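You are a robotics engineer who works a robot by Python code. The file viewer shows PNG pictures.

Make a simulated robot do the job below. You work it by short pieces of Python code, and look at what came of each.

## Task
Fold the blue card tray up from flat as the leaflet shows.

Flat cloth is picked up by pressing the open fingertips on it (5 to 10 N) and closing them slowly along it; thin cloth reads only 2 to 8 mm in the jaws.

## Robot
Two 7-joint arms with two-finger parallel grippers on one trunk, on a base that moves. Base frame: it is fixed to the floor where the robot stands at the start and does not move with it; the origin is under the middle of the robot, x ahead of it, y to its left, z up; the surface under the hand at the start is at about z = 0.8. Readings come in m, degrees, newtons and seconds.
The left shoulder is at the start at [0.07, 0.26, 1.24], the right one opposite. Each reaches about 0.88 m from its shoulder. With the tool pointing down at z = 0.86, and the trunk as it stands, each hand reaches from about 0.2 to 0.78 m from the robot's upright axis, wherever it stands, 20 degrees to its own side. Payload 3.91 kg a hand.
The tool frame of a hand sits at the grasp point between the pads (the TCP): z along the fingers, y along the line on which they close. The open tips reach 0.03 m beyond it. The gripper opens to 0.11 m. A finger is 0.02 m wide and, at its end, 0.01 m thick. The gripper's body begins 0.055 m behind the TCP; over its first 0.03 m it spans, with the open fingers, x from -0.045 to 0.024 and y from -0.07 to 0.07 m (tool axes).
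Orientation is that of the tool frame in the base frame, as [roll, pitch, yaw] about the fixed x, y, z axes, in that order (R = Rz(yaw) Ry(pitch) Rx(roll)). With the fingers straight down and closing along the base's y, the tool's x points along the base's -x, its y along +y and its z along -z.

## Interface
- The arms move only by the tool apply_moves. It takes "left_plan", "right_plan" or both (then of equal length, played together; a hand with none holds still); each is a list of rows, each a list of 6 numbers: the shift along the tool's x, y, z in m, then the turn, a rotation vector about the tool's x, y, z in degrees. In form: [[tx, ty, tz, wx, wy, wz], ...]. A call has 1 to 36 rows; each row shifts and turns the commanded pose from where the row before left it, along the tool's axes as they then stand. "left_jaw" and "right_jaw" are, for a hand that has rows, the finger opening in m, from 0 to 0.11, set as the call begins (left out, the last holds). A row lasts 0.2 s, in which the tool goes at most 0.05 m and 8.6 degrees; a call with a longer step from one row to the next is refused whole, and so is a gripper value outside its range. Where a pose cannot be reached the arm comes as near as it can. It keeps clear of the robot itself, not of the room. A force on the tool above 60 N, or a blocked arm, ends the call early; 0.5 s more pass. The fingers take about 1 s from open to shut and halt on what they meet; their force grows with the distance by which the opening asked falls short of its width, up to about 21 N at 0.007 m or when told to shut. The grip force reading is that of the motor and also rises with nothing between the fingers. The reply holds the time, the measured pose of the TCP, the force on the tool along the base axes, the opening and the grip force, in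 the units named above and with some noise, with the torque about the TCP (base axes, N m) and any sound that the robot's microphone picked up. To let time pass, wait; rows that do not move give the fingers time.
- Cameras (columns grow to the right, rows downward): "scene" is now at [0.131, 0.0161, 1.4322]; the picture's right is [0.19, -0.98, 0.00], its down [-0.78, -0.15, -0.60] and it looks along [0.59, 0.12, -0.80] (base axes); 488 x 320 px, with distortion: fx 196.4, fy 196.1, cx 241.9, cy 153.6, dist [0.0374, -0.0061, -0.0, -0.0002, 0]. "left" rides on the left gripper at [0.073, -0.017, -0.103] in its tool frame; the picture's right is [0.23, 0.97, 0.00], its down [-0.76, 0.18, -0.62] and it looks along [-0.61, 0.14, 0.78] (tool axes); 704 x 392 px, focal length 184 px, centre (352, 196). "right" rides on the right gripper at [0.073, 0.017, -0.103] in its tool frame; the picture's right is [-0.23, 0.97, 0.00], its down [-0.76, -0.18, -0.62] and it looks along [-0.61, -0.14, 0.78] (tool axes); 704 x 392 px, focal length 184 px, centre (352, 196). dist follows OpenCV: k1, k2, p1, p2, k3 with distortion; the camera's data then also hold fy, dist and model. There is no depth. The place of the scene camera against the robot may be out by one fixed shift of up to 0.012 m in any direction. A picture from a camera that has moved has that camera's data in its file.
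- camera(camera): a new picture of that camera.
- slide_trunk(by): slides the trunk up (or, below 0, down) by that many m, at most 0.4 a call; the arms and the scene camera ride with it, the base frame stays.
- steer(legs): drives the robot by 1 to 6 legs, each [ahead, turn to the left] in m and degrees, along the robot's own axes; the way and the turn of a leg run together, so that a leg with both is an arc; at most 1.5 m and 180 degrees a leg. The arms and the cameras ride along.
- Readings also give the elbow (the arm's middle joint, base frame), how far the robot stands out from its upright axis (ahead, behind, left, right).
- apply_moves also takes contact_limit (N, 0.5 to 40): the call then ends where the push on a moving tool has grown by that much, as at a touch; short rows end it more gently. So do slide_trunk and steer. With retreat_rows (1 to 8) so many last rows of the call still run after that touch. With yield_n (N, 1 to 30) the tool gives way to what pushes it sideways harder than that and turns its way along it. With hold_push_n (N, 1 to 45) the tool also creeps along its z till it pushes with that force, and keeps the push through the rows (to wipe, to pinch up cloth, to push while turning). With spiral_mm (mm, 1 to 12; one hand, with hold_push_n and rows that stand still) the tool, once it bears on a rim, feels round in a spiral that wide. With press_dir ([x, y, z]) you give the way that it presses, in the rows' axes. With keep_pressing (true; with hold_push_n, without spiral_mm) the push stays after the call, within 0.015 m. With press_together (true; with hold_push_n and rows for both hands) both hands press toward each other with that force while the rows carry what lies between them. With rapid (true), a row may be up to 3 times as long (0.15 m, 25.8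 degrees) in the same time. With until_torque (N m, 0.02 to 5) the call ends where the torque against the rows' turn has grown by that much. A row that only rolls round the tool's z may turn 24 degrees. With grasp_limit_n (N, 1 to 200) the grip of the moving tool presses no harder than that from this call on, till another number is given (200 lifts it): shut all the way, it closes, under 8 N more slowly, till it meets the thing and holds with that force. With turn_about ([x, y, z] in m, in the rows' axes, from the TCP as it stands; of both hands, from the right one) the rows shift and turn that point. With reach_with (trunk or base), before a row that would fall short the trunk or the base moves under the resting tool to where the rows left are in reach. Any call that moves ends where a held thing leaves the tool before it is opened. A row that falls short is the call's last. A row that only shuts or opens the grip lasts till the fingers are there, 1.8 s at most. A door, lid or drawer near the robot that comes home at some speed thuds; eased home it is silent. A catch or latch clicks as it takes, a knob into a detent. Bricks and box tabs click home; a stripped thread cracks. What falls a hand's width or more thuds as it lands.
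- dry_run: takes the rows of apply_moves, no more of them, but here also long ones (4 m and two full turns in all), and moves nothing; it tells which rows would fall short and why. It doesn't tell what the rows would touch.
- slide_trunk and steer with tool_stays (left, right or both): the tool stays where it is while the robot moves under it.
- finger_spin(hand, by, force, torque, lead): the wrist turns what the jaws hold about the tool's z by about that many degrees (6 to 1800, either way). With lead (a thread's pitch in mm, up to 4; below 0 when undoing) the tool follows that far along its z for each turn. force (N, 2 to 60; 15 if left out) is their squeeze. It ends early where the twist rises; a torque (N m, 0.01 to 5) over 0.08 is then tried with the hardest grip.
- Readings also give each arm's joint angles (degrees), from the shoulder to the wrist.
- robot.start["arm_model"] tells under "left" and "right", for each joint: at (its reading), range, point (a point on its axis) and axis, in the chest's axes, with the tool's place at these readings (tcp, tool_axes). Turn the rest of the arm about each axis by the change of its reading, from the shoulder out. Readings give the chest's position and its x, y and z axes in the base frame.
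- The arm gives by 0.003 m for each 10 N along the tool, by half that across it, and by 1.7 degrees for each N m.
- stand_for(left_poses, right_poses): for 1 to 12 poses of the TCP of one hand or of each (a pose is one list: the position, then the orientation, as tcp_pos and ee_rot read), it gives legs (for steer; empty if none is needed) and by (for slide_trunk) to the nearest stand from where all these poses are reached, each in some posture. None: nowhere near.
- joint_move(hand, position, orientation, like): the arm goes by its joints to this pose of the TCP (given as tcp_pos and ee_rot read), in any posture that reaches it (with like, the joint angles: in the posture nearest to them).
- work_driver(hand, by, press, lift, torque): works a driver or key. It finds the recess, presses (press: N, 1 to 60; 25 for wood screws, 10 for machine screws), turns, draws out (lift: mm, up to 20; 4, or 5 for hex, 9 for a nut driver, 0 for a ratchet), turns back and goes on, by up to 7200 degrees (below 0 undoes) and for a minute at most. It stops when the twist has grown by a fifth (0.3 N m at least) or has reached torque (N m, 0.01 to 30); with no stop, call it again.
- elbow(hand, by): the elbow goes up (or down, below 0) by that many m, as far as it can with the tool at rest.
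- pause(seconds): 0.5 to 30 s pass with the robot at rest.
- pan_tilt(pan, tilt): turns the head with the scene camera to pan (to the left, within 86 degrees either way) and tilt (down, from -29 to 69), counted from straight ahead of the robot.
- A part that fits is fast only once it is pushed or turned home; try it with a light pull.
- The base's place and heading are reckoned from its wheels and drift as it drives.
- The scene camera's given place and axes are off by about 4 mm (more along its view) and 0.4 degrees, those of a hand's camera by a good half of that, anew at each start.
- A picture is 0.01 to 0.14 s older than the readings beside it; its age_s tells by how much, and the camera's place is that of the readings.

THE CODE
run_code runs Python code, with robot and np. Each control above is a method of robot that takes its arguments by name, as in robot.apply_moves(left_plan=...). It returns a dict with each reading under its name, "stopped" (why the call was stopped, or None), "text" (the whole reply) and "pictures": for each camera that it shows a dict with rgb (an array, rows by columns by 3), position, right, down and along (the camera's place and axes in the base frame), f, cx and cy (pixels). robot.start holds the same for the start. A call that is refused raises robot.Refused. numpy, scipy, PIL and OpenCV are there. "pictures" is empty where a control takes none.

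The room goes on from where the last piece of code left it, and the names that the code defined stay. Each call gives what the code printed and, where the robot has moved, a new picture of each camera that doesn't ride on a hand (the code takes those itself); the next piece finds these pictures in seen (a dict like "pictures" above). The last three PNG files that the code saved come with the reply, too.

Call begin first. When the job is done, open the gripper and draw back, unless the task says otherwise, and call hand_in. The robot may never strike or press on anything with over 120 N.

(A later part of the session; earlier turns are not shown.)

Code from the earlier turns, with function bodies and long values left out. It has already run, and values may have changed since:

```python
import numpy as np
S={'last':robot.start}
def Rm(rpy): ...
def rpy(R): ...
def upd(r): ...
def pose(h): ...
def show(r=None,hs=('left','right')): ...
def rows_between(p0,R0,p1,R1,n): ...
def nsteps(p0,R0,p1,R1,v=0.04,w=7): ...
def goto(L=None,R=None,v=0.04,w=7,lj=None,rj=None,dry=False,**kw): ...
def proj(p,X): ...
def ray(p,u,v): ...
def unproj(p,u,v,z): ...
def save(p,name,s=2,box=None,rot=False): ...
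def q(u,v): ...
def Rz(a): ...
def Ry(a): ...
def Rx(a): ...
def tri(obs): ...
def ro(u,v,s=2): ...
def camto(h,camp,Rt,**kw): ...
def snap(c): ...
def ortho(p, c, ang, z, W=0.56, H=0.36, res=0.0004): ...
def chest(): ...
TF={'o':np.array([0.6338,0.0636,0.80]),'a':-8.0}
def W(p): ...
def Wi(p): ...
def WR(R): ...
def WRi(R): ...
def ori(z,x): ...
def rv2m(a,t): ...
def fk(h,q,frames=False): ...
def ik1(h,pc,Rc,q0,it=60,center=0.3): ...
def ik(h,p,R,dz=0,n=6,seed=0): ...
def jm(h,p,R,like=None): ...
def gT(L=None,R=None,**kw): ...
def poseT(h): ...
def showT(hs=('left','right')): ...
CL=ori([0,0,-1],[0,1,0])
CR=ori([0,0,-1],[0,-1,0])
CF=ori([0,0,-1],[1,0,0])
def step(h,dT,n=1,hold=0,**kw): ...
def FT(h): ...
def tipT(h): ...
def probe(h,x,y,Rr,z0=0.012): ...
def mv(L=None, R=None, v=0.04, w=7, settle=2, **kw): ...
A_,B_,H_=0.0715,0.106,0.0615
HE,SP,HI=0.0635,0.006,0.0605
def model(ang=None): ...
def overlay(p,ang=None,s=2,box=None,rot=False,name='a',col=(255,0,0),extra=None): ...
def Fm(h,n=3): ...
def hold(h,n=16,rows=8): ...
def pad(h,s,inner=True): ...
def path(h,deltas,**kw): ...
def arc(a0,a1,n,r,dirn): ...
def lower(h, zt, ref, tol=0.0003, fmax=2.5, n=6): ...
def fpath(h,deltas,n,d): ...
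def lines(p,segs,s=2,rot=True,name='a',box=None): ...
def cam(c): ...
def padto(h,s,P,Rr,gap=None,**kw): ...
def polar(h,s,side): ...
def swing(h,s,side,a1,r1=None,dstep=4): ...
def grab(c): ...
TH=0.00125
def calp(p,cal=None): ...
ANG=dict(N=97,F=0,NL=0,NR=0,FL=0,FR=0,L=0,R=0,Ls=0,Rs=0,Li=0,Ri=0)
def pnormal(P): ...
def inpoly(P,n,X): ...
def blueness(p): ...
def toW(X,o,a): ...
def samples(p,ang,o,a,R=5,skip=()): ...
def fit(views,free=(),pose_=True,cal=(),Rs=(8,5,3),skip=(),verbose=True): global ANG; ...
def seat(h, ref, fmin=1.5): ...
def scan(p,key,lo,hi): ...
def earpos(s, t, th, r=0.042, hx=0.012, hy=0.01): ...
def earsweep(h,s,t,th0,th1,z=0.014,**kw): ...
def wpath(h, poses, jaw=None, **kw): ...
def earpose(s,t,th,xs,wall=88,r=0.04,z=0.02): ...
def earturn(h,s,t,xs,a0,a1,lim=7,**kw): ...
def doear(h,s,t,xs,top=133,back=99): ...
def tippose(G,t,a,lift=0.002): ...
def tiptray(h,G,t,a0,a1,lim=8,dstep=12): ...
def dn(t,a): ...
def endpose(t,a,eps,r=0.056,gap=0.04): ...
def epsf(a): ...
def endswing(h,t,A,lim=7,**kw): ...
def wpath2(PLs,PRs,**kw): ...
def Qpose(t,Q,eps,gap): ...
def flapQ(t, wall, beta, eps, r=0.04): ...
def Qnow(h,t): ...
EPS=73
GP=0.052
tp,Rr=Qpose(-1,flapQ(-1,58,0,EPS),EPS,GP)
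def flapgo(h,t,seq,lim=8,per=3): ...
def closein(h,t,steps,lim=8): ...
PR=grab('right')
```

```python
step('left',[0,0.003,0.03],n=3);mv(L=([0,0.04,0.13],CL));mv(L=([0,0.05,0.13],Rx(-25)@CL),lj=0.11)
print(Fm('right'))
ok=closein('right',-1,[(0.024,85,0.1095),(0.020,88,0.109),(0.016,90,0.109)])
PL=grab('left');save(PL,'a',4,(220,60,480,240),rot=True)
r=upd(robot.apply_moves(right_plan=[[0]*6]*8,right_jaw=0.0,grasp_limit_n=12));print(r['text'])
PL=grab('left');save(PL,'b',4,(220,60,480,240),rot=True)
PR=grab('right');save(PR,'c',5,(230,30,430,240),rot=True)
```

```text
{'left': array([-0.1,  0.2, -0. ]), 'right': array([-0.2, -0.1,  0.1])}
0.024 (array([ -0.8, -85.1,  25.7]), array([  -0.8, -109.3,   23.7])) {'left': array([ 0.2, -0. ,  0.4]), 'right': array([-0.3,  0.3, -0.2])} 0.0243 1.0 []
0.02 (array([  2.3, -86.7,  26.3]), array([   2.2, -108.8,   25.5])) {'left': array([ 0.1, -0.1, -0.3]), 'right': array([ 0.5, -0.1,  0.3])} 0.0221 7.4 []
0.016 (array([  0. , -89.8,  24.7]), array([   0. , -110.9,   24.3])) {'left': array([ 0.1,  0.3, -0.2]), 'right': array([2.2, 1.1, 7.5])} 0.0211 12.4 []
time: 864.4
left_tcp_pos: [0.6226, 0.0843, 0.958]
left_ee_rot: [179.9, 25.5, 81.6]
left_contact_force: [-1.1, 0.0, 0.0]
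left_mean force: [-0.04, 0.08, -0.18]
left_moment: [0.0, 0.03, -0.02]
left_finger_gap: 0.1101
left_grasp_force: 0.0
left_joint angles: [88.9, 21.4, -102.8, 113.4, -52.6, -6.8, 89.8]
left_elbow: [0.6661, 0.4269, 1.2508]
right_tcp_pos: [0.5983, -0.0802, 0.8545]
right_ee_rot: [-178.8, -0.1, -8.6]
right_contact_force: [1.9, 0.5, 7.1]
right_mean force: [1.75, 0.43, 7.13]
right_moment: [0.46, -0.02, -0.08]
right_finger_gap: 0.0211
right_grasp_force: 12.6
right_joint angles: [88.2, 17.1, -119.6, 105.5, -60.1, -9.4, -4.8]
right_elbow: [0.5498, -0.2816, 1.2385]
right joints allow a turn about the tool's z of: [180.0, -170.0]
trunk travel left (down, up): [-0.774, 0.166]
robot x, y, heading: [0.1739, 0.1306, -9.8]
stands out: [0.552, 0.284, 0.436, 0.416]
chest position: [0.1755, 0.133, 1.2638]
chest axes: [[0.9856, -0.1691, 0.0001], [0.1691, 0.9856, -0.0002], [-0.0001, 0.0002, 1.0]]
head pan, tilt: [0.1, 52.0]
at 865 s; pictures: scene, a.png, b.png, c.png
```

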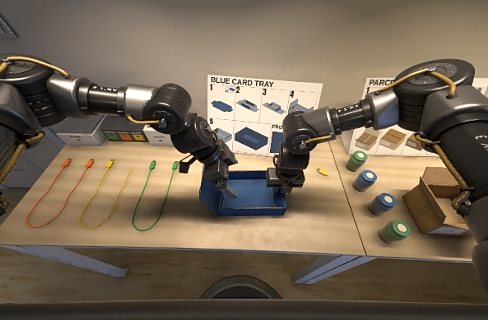

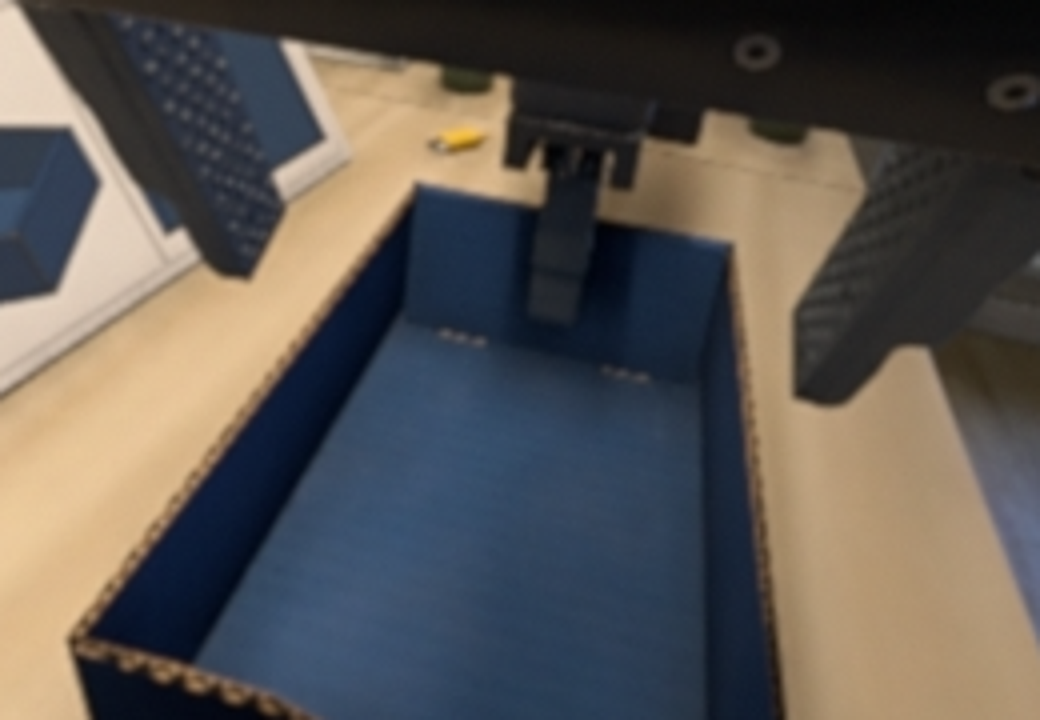

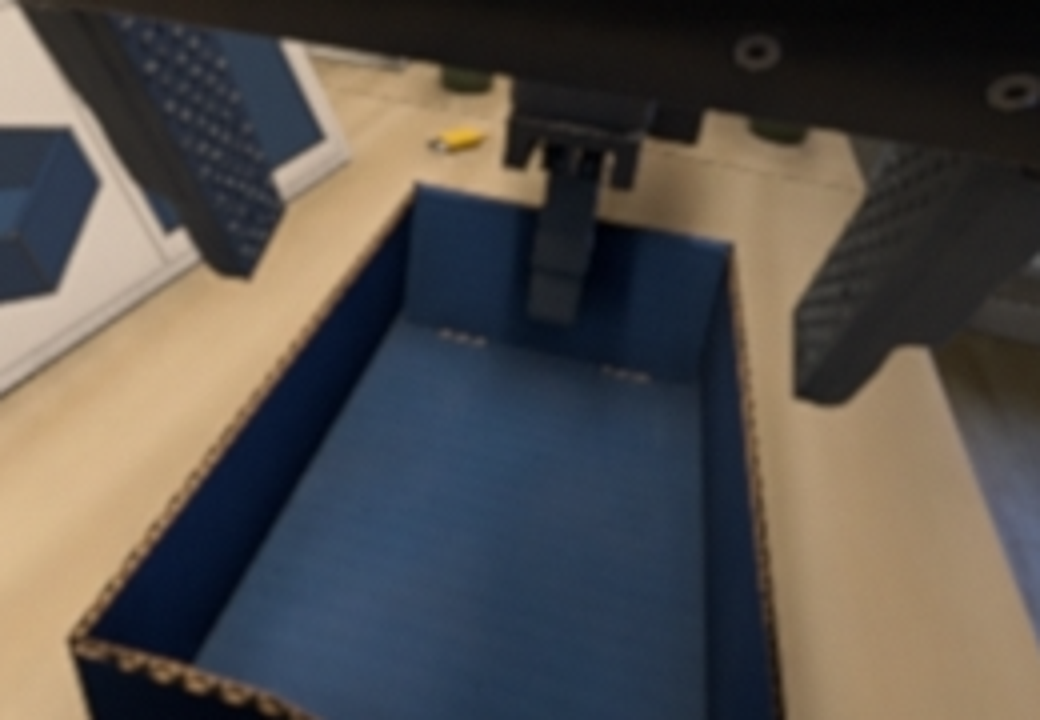

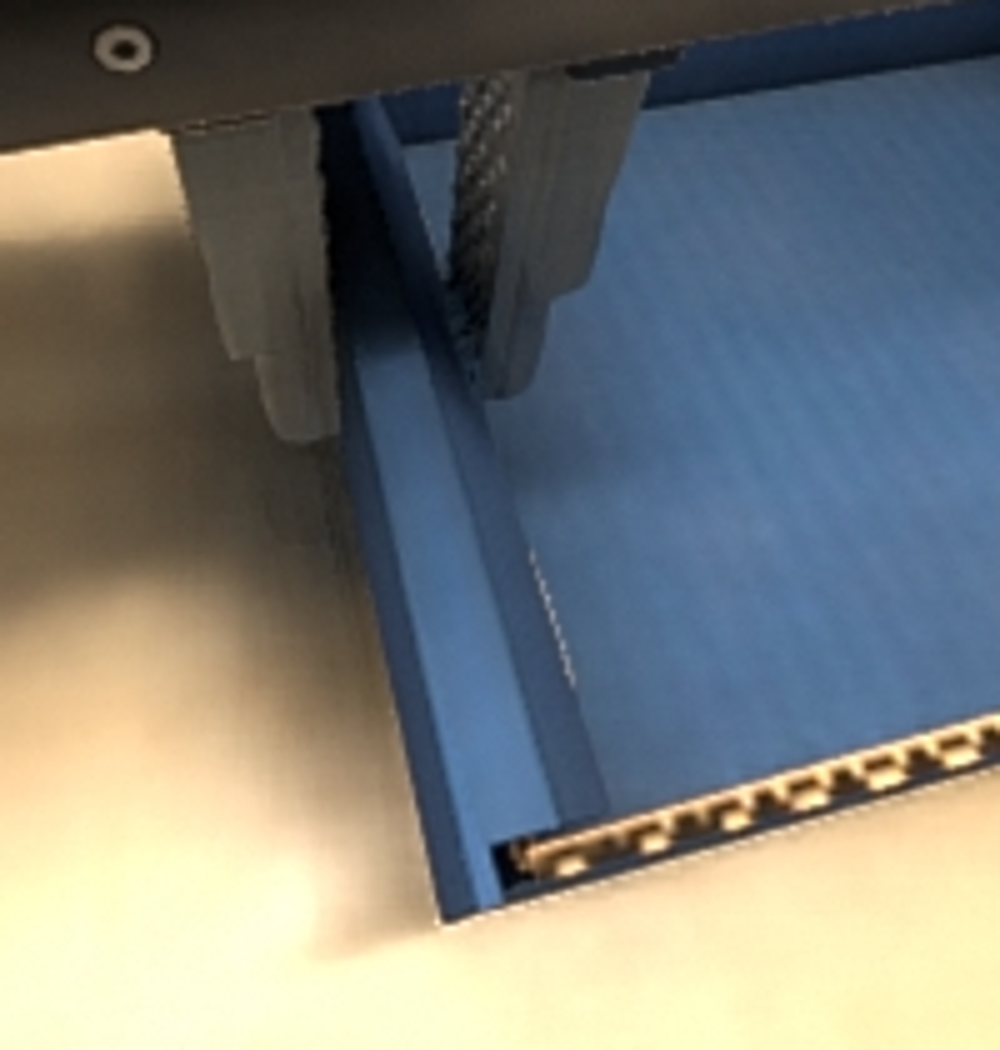

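```python
upd(robot.apply_moves(right_plan=[[0]*6]*4,right_jaw=0.030,grasp_limit_n=200));print(Fm('right'),Qnow('right',-1))
mv(R=([0,-0.0965,0.0075],CF),v=0.004);print(Fm('right'),Qnow('right',-1))
r=upd(robot.apply_moves(right_plan=[[0]*6]*8,right_jaw=0.0));print(r['text'])
PL=grab('left');save(PL,'b',4,(220,60,480,240),rot=True)
PR=grab('right');save(PR,'c',5,(230,30,430,240),rot=True)
```

```text
{'left': array([-0.1, -0.1, -0. ]), 'right': array([-0.2,  0.1,  0.9])} (array([  0.2, -84.8,  25.2]), array([   0.2, -115.7,   24.8]))
{'left': array([-0.1, -0.2,  0.1]), 'right': array([-0.2, -0.1,  1.4])} (array([ -0.6, -83.2,   4.8]), array([  -0.6, -113.3,    5.2]))
time: 872.8
left_tcp_pos: [0.6229, 0.0839, 0.9576]
left_ee_rot: [180.0, 25.3, 81.7]
left_contact_force: [0.5, -0.2, 0.4]
left_mean force: [0.0, -0.13, 0.12]
left_moment: [0.0, 0.01, 0.01]
left_finger_gap: 0.1101
left_grasp_force: 0.0
left_joint angles: [88.9, 21.4, -102.9, 113.3, -52.6, -6.8, 89.8]
left_elbow: [0.6661, 0.4269, 1.2508]
right_tcp_pos: [0.5982, -0.0766, 0.8347]
right_ee_rot: [179.3, 0.0, -8.6]
right_contact_force: [-1.2, 0.2, 0.7]
right_mean force: [-0.12, -0.35, 1.54]
right_moment: [0.2, 0.0, 0.01]
right_finger_gap: 0.0089
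right_grasp_force: 21.3
right_joint angles: [86.0, 14.8, -120.4, 102.4, -60.6, -10.3, -5.2]
right_elbow: [0.5571, -0.2692, 1.2236]
right joints allow a turn about the tool's z of: [180.0, -170.0]
trunk travel left (down, up): [-0.774, 0.166]
robot x, y, heading: [0.1739, 0.1306, -9.8]
stands out: [0.552, 0.284, 0.436, 0.401]
chest position: [0.1757, 0.1326, 1.2637]
chest axes: [[0.9856, -0.169, -0.0001], [0.169, 0.9856, 0.0001], [0.0001, -0.0001, 1.0]]
head pan, tilt: [0.1, 52.0]
at 874 s; pictures: scene, b.png, c.png
```

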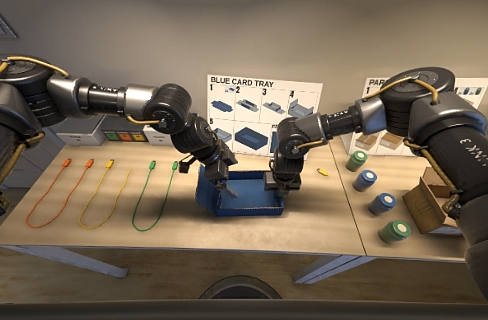

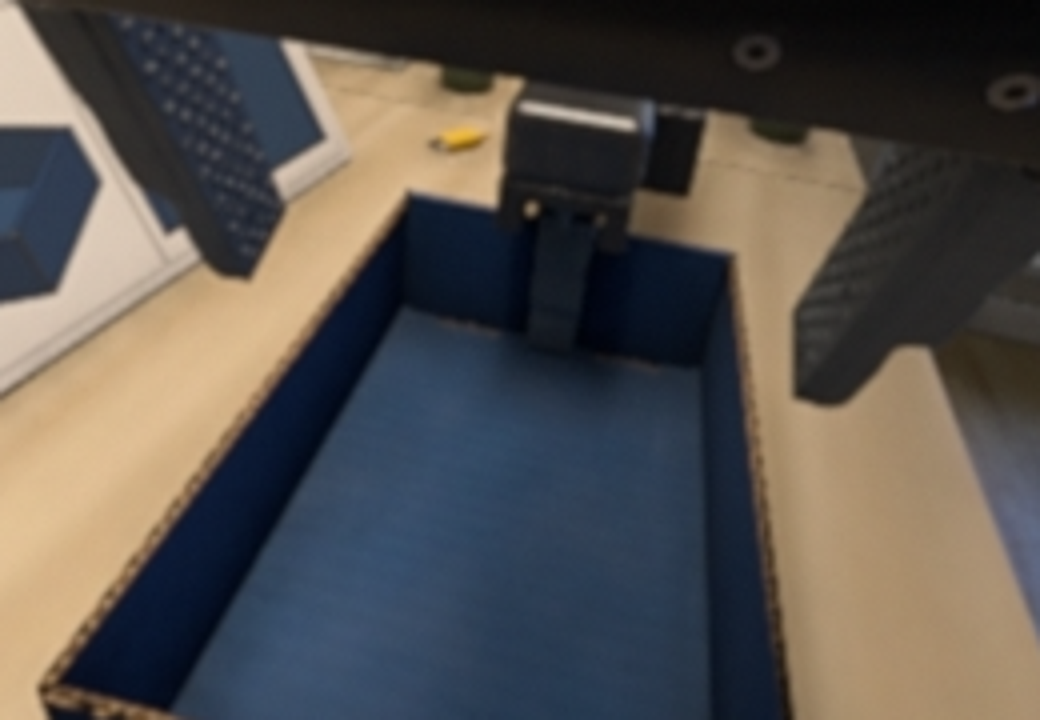

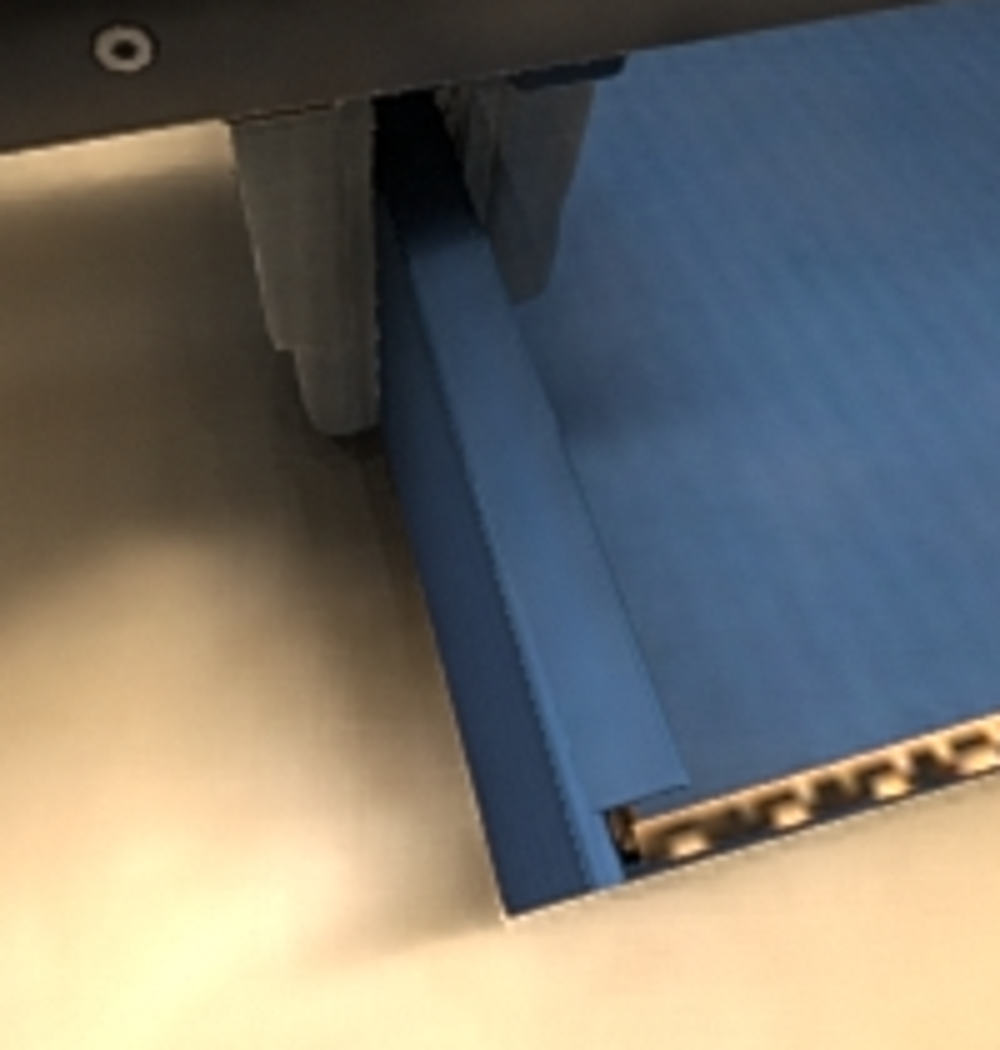

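```python
def snd(r):
    base=set(['time','left_','right_','trunk','robot x','stands','chest','head','left joints','right joints'])
    return [l for l in r['text'].split('\n') if not any(l.startswith(b) for b in base)]
r=mv(L=([0,0.0,0.085],Rx(-40)@CL),v=0.02,contact_limit=4);showT();print(snd(r))
PL=grab('left');save(PL,'b',5,(240,60,460,230),rot=True)
```

```text
t 877.4 stopped: None
  left tcp [ -0.7  18.5 109.2] tip [-0.8 -0.7 86.2] z [-0.   -0.64 -0.77] x [-0.    0.77 -0.64] F [ 0.6  0.3 -0.4] gap 0.1101 q [76, 23, -101, 107, -37, -10, 74]
  right tcp [ -0.7 -97.3  34.7] tip [ -0.7 -97.7   4.7] z [ 0.   -0.01 -1.  ] x [1. 0. 0.] F [-0.1 -0.5  1.1] gap 0.0089 q [86, 15, -120, 102, -60, -10, -5]
  ! left_mean force: [-0.2, -0.06, -0.09]
  ! right_mean force: [0.09, 0.07, 0.82]
[]
at 878 s; pictures: scene, b.png
```

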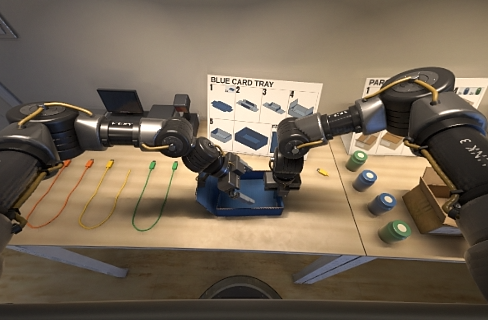

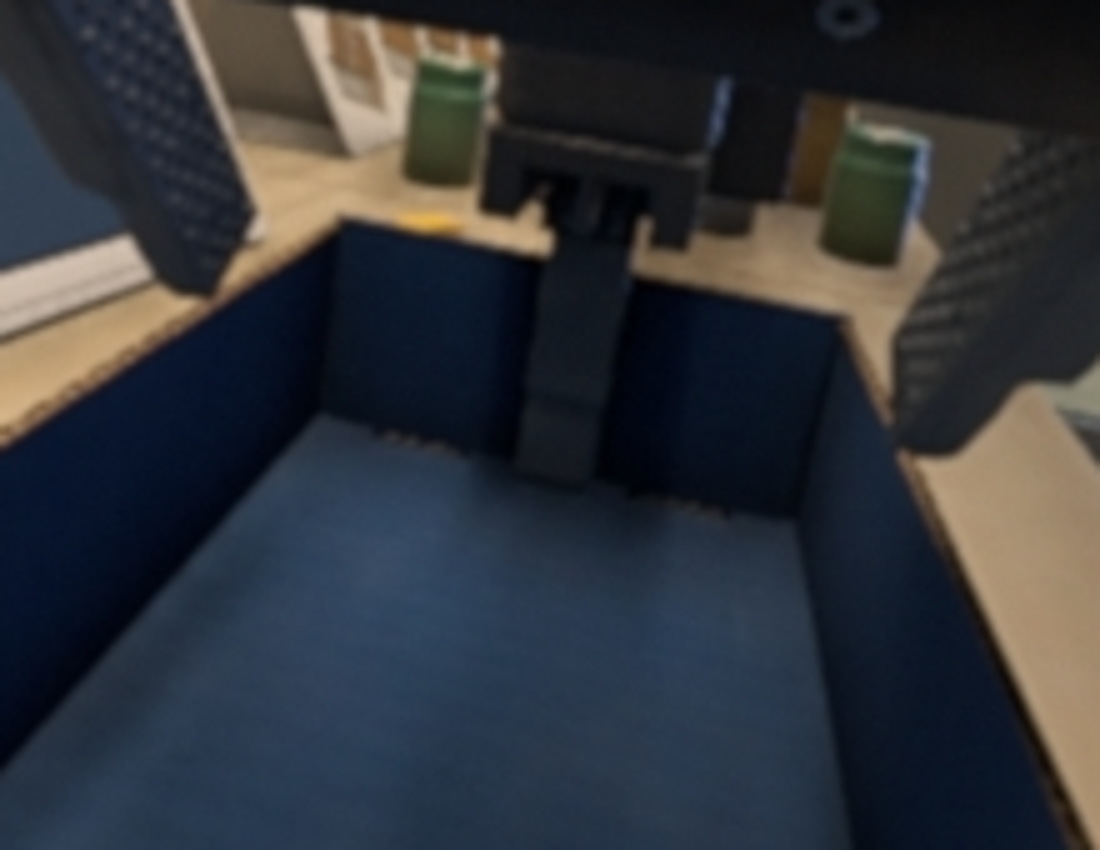

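```python
for g in (0.012,0.018,0.03):
    r=upd(robot.apply_moves(right_plan=[[0]*6]*4,right_jaw=g));print(g,r['right_finger_gap'],r['right_grasp_force'],r['right_mean force'],snd(r))
PL=grab('left');save(PL,'b',5,(240,60,460,230),rot=True)
PR=grab('right');save(PR,'c',5,(230,30,430,240),rot=True)
```

```text
0.012 0.0119 0.0 [-0.18, 0.03, 0.03] []
0.018 0.0179 0.2 [-0.06, -0.24, 0.02] ['heard: click, click']
0.03 0.0299 0.0 [-0.06, 0.09, 0.13] []
at 883 s; pictures: scene, b.png, c.png
```

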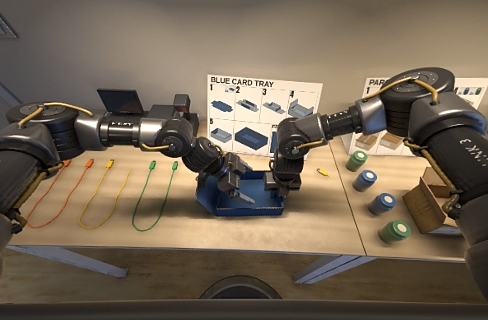

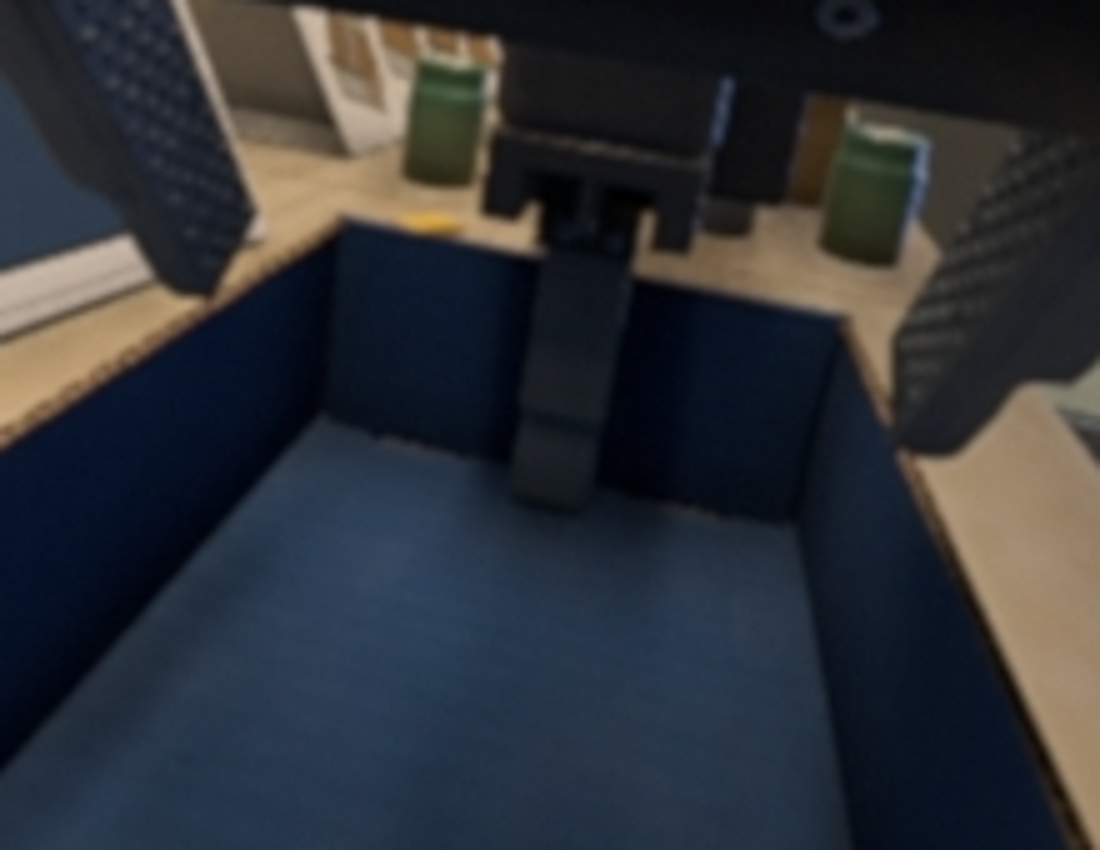

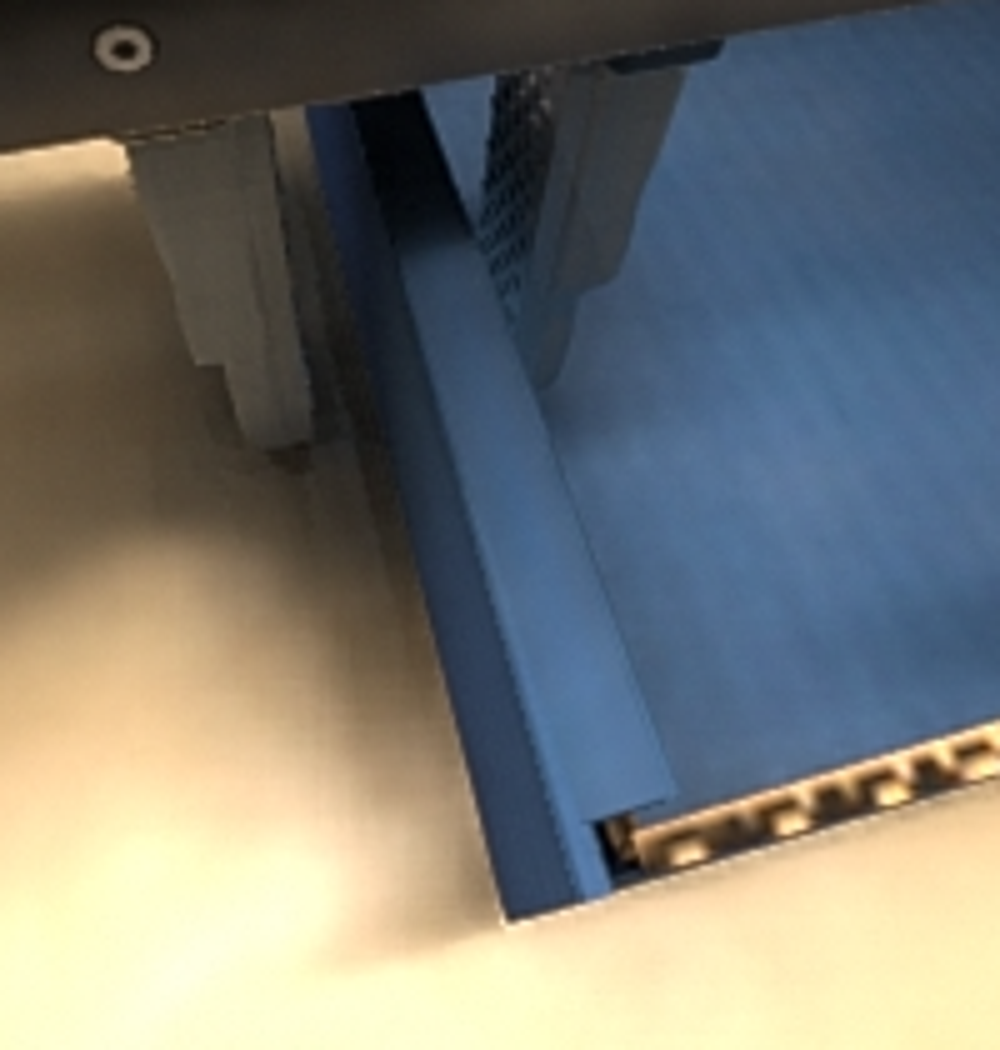

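```python
mv(L=([0,0.05,0.15],Rx(-20)@CL),v=0.02);mv(L=([0,0.20,0.18],CL))
step('right',[0,0,0.09],n=6)
mv(R=([0.0,-0.06,0.13],CR),rj=0.11);Va=grab('right')
mv(R=([0.0,-0.18,0.15],CR));mv(L=([0.0,0.05,0.15],CL));Vc=grab('left');ps=grab('scene')
ANG.update(R=90,Rs=90,Ri=90,NR=90,FR=90);TF['o']=W([0,0.005,0])
fit([Va,Vc],free=('N','F','L','Li','NL','FL'),skip=('NR','FR'))
overlay(calp(Va),ANG,name='a',rot=True);overlay(calp(Vc),ANG,name='b',rot=True)
```

```text
pose [0.6057 0.0262 0.8   ] -8.75 {'N': (96.7, 0), 'F': (81.6, 61), 'L': (76.4, 25), 'Li': (-12.9, 10), 'NL': (85.3, 6), 'FL': (98.6, 4)} n [135, 103] med 0.33 mean -0.01
at 898 s; pictures: scene, a.png, b.png
```

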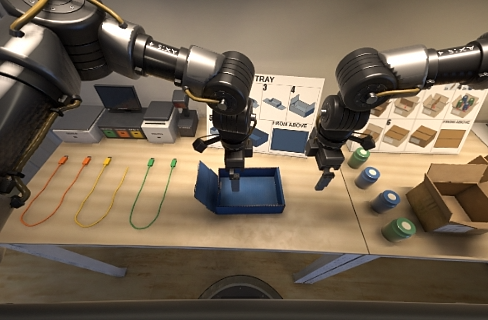

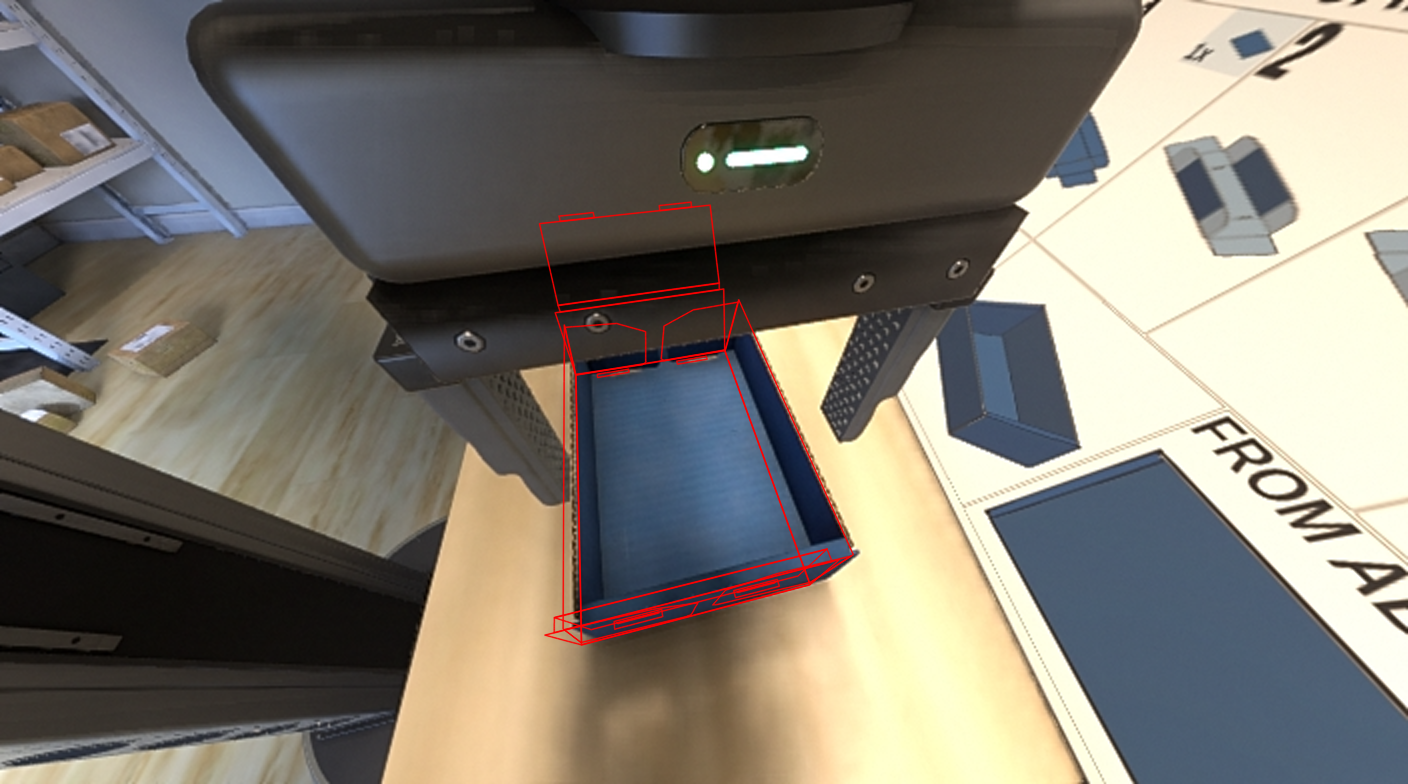

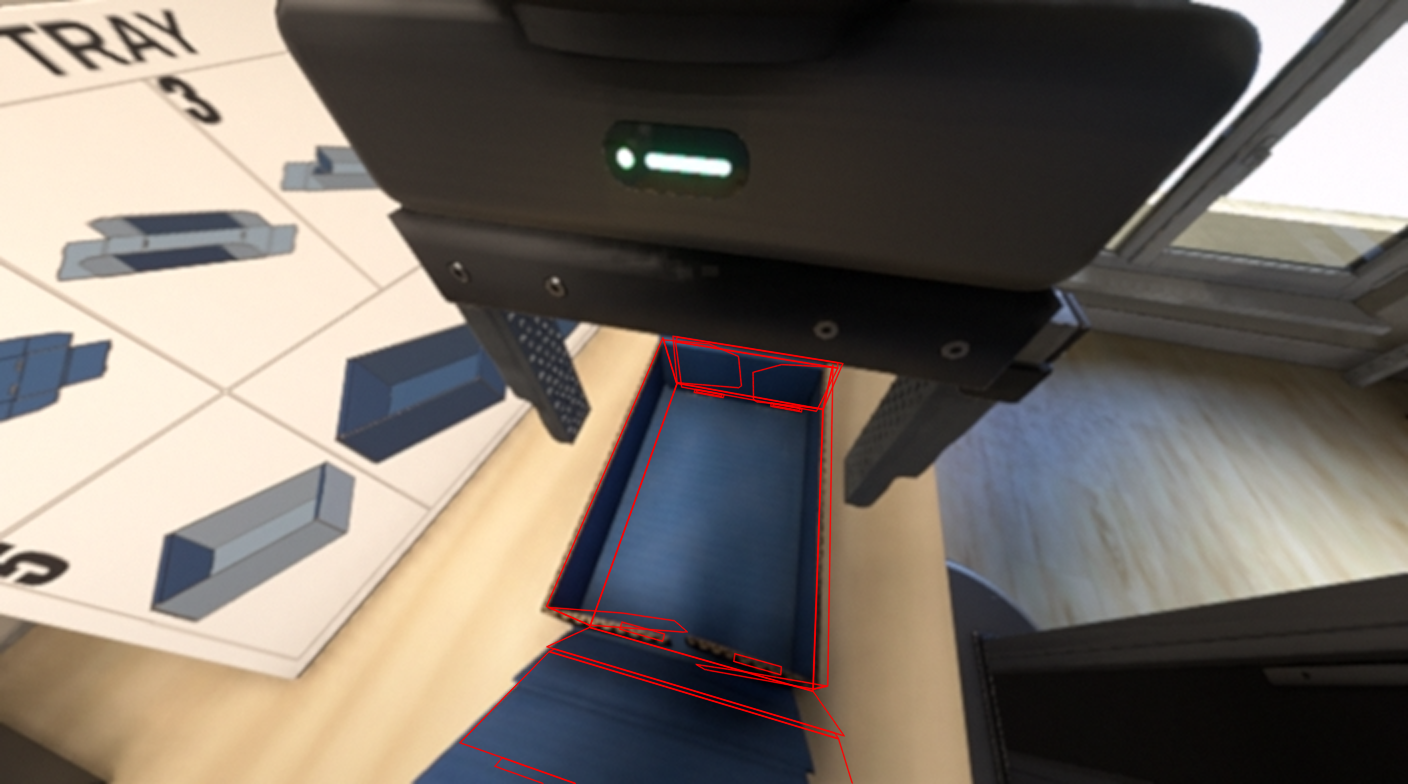

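```python
TF['o']=np.array([0.6136,0.0196,0.8]);TF['a']=-8.65;TF['o']=W([0,0.0055,0])
ANG.update(N=91,F=91.3,L=68,Li=1.6,NL=97,FL=94)
mv(L=([-0.035,0.05,0.15],CF));Vb=grab('left')
fit([Va,Vb,Vc,ps],free=(),skip=('NR','FR'),Rs=(5,3))
fit([Va,Vb,Vc],free=('N','F','L','Li','NL','FL'),pose_=False,skip=('NR','FR'),Rs=(3,3))
overlay(calp(Va),ANG,name='a',rot=True);overlay(calp(Vb),ANG,name='b',rot=True)
```

```text
pose [0.616  0.0257 0.8   ] -8.39 {} n [130, 108, 73, 243] med 0.43 mean -0.02
pose [0.616  0.0257 0.8   ] -8.39 {'N': (91.9, 78), 'F': (91.4, 55), 'L': (68.1, 16), 'Li': (-0.1, 2), 'NL': (91.5, 3), 'FL': (93.7, 17)} n [144, 108, 89] med 0.58 mean 0.06
at 902 s; pictures: scene, a.png, b.png
```

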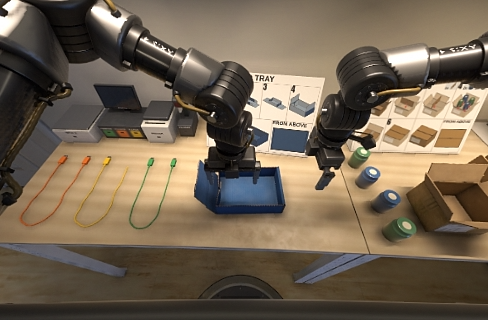

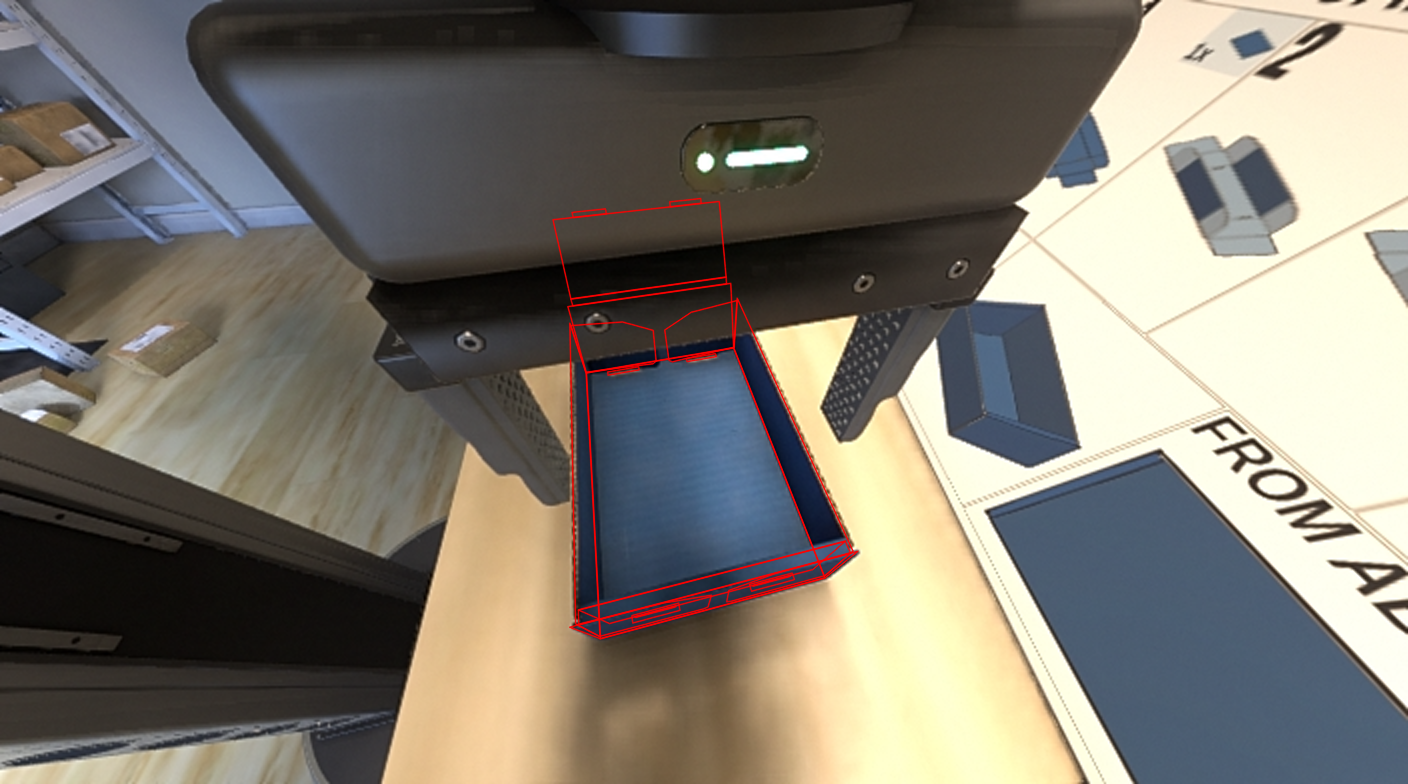

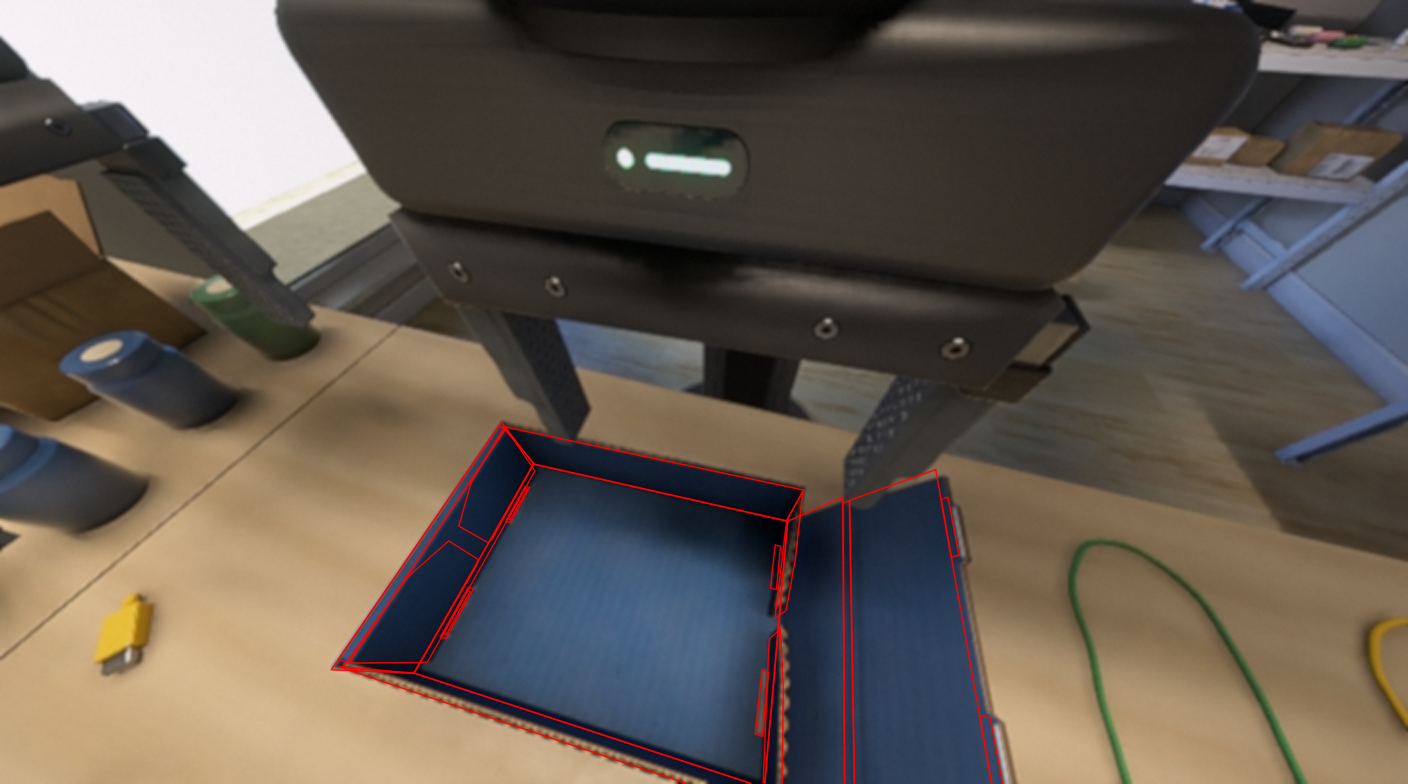

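```python
mv(L=([0,0.24,0.18],CF),lj=GP)
HR3=Rx(14)@CR
mv(R=([0.0,-0.03,0.13],HR3),rj=0.09);mv(R=([0.0,-0.03,0.015],HR3),v=0.02)
hold('right',20,rows=10);print(Fm('right'),tipT('right')*1000)
tp,Rr=Qpose(1,flapQ(1,55,0,EPS),EPS,GP)
mv(L=(tp+[0,0.015,0.05],Rr));mv(L=(tp,Rr),v=0.015);showT()
ok=flapgo('left',1,[(59,0),(62,0),(66,2),(70,4),(74,6),(78,8),(82,10),(85,13),(88,17),(90,22),(90,29),(90,36),(90,43),(90,50),(90,57),(90,64),(90,70),(90,76)])
PL=grab('left');overlay(calp(PL),dict(ANG,L=90,Ls=50,Li=24),name='a',rot=True)
```

```text
{'left': array([-0.1,  0.2, -0.2]), 'right': array([ 1.9, -2.4, 20.2])} [  2.5632 -29.0603   5.5787]
t 915.4 stopped: None
  left tcp [  0.1 212.5 109. ] tip [  0.1 203.6  80.3] z [-0.   -0.29 -0.96] x [ 1.  0. -0.] F [-0.6 -0.2  0.1] gap 0.0526 q [98, 36, -123, 118, -45, -4, -11]
  right tcp [  2.5 -36.3  34.7] tip [  2.6 -29.1   5.6] z [ 0.    0.24 -0.97] x [-0.   -0.97 -0.24] F [ 1.5 -2.  19.2] gap 0.0897 q [82, 18, -112, 102, -54, -10, 80]
  ! left_mean force: [-0.09, -0.24, 0.02]
  ! right_mean force: [0.97, -2.56, 19.02]
(66, 2) None (array([  0.3, 160.4,  97.8]), array([  0.3, 210.5,  82.6])) {'left': array([-0. ,  0.2, -0.2]), 'right': array([ 1.7, -2.6, 19.5])}
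(78, 8) None (array([ -2.5, 133.4, 106.4]), array([ -2.4, 183.5,  91.2])) {'left': array([0.5, 0.1, 0.2]), 'right': array([ 1.4, -2.3, 19.6])}
(88, 17) None (array([  1.3, 107.6, 106.3]), array([  1.1, 157.4,  91.3])) {'left': array([ 0.1,  2.1, -1.1]), 'right': array([ 1.1, -2.5, 19.4])}
(90, 36) None (array([  0.5,  92.5, 100.2]), array([  0.4, 142. ,  85. ])) {'left': array([ 0.1,  3.4, -0.3]), 'right': array([ 0.8, -2.7, 19.4])}
(90, 57) None (array([-1.4, 79.2, 91.7]), array([ -0.9, 128.5,  76.5])) {'left': array([-0.3,  2.5,  0.7]), 'right': array([ 1.4, -2.5, 19.4])}
(90, 76) None (array([ 0.3, 62.6, 80.8]), array([  0.2, 112.5,  65.3])) {'left': array([0.6, 1.2, 1.6]), 'right': array([ 0.9, -2.4, 19.2])}
at 926 s; pictures: scene, a.png
```

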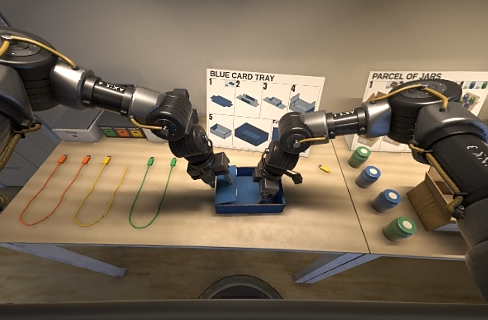

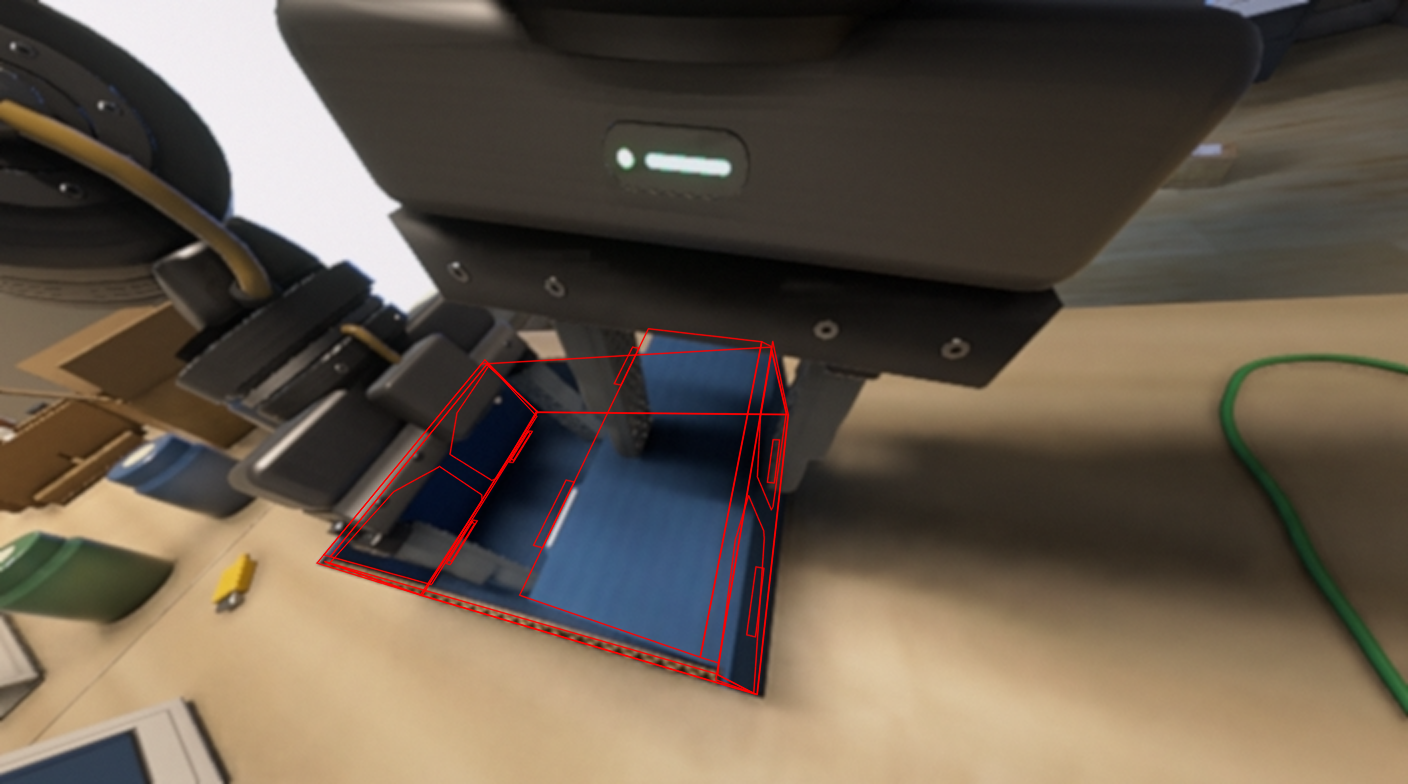

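```python
TF['o']=W([0,0.003,0])
ok=flapgo('left',1,[(90,79),(90,84),(90,89),(90,94),(90,100),(90,106),(90,110),(90,113)],per=2,lim=6)
PL=grab('left');save(PL,'a',5,(270,30,470,240),rot=True)
if ok:
    ok=closein('left',1,[(0.048,73,0.110),(0.044,74,0.110),(0.040,76,0.110),(0.036,79,0.110),(0.032,82,0.110),(0.028,85,0.110)])
    PL=grab('left');save(PL,'b',5,(270,30,470,240),rot=True)
```

```text
(90, 84) None (array([-0.1, 61.7, 75.1]), array([ -0.2, 112.7,  59.7])) {'left': array([-0.1, -0.8,  2.5]), 'right': array([ 1.1, -2.1, 19.2])}
(90, 94) None (array([-0.6, 60.7, 66.5]), array([ -0.5, 111.5,  50.9])) {'left': array([ 0.2, -1. ,  2.4]), 'right': array([ 1.2, -2.1, 19.5])}
(90, 106) None (array([-0.2, 61.4, 58.3]), array([ -0.3, 111.4,  42.8])) {'left': array([-0.6, -0.5,  2.1]), 'right': array([ 1.4, -1.8, 19.3])}
(90, 113) None (array([ 1.2, 64.6, 54.7]), array([  1.1, 114.7,  39.6])) {'left': array([ 0.3, -0.6,  1.6]), 'right': array([ 1.5, -1.8, 19.5])}
0.048 (array([-1.4, 64.3, 43.7]), array([ -1.5, 110.6,  29.5])) {'left': array([-0.1, -1.2,  1.8]), 'right': array([ 0.8, -1.9, 19.3])} 0.0484 1.2 []
0.044 (array([-0.3, 66.9, 39.3]), array([ -0.3, 110.2,  26.8])) {'left': array([-0.5, -1.9,  1.5]), 'right': array([ 1.2, -1.3, 19.4])} 0.045 1.4 []
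0.04 (array([ 1.8, 70.8, 36.8]), array([  1.9, 110. ,  27. ])) {'left': array([-0.1, -2.5,  1.5]), 'right': array([ 1.2, -1.6, 19.7])} 0.0404 1.6 []
0.036 (array([-0.7, 73.6, 30.6]), array([ -0.8, 109.5,  23.8])) {'left': array([ 0.3, -2.2,  0.6]), 'right': array([-0.8, -1.7, 19.8])} 0.0365 1.3 []
0.032 (array([-0.5, 79.5, 29.1]), array([ -0.5, 111.5,  24.6])) {'left': array([-0.1, -2.8,  0.4]), 'right': array([-1.1, -1.3, 19.4])} 0.0324 1.8 []
0.028 (array([ 1.8, 81.5, 28.1]), array([  1.9, 110.4,  25.4])) {'left': array([ 0.2, -2.1,  0.6]), 'right': array([-0.9, -1.7, 19.5])} 0.029 1.5 []
at 946 s; pictures: scene, a.png, b.png
```

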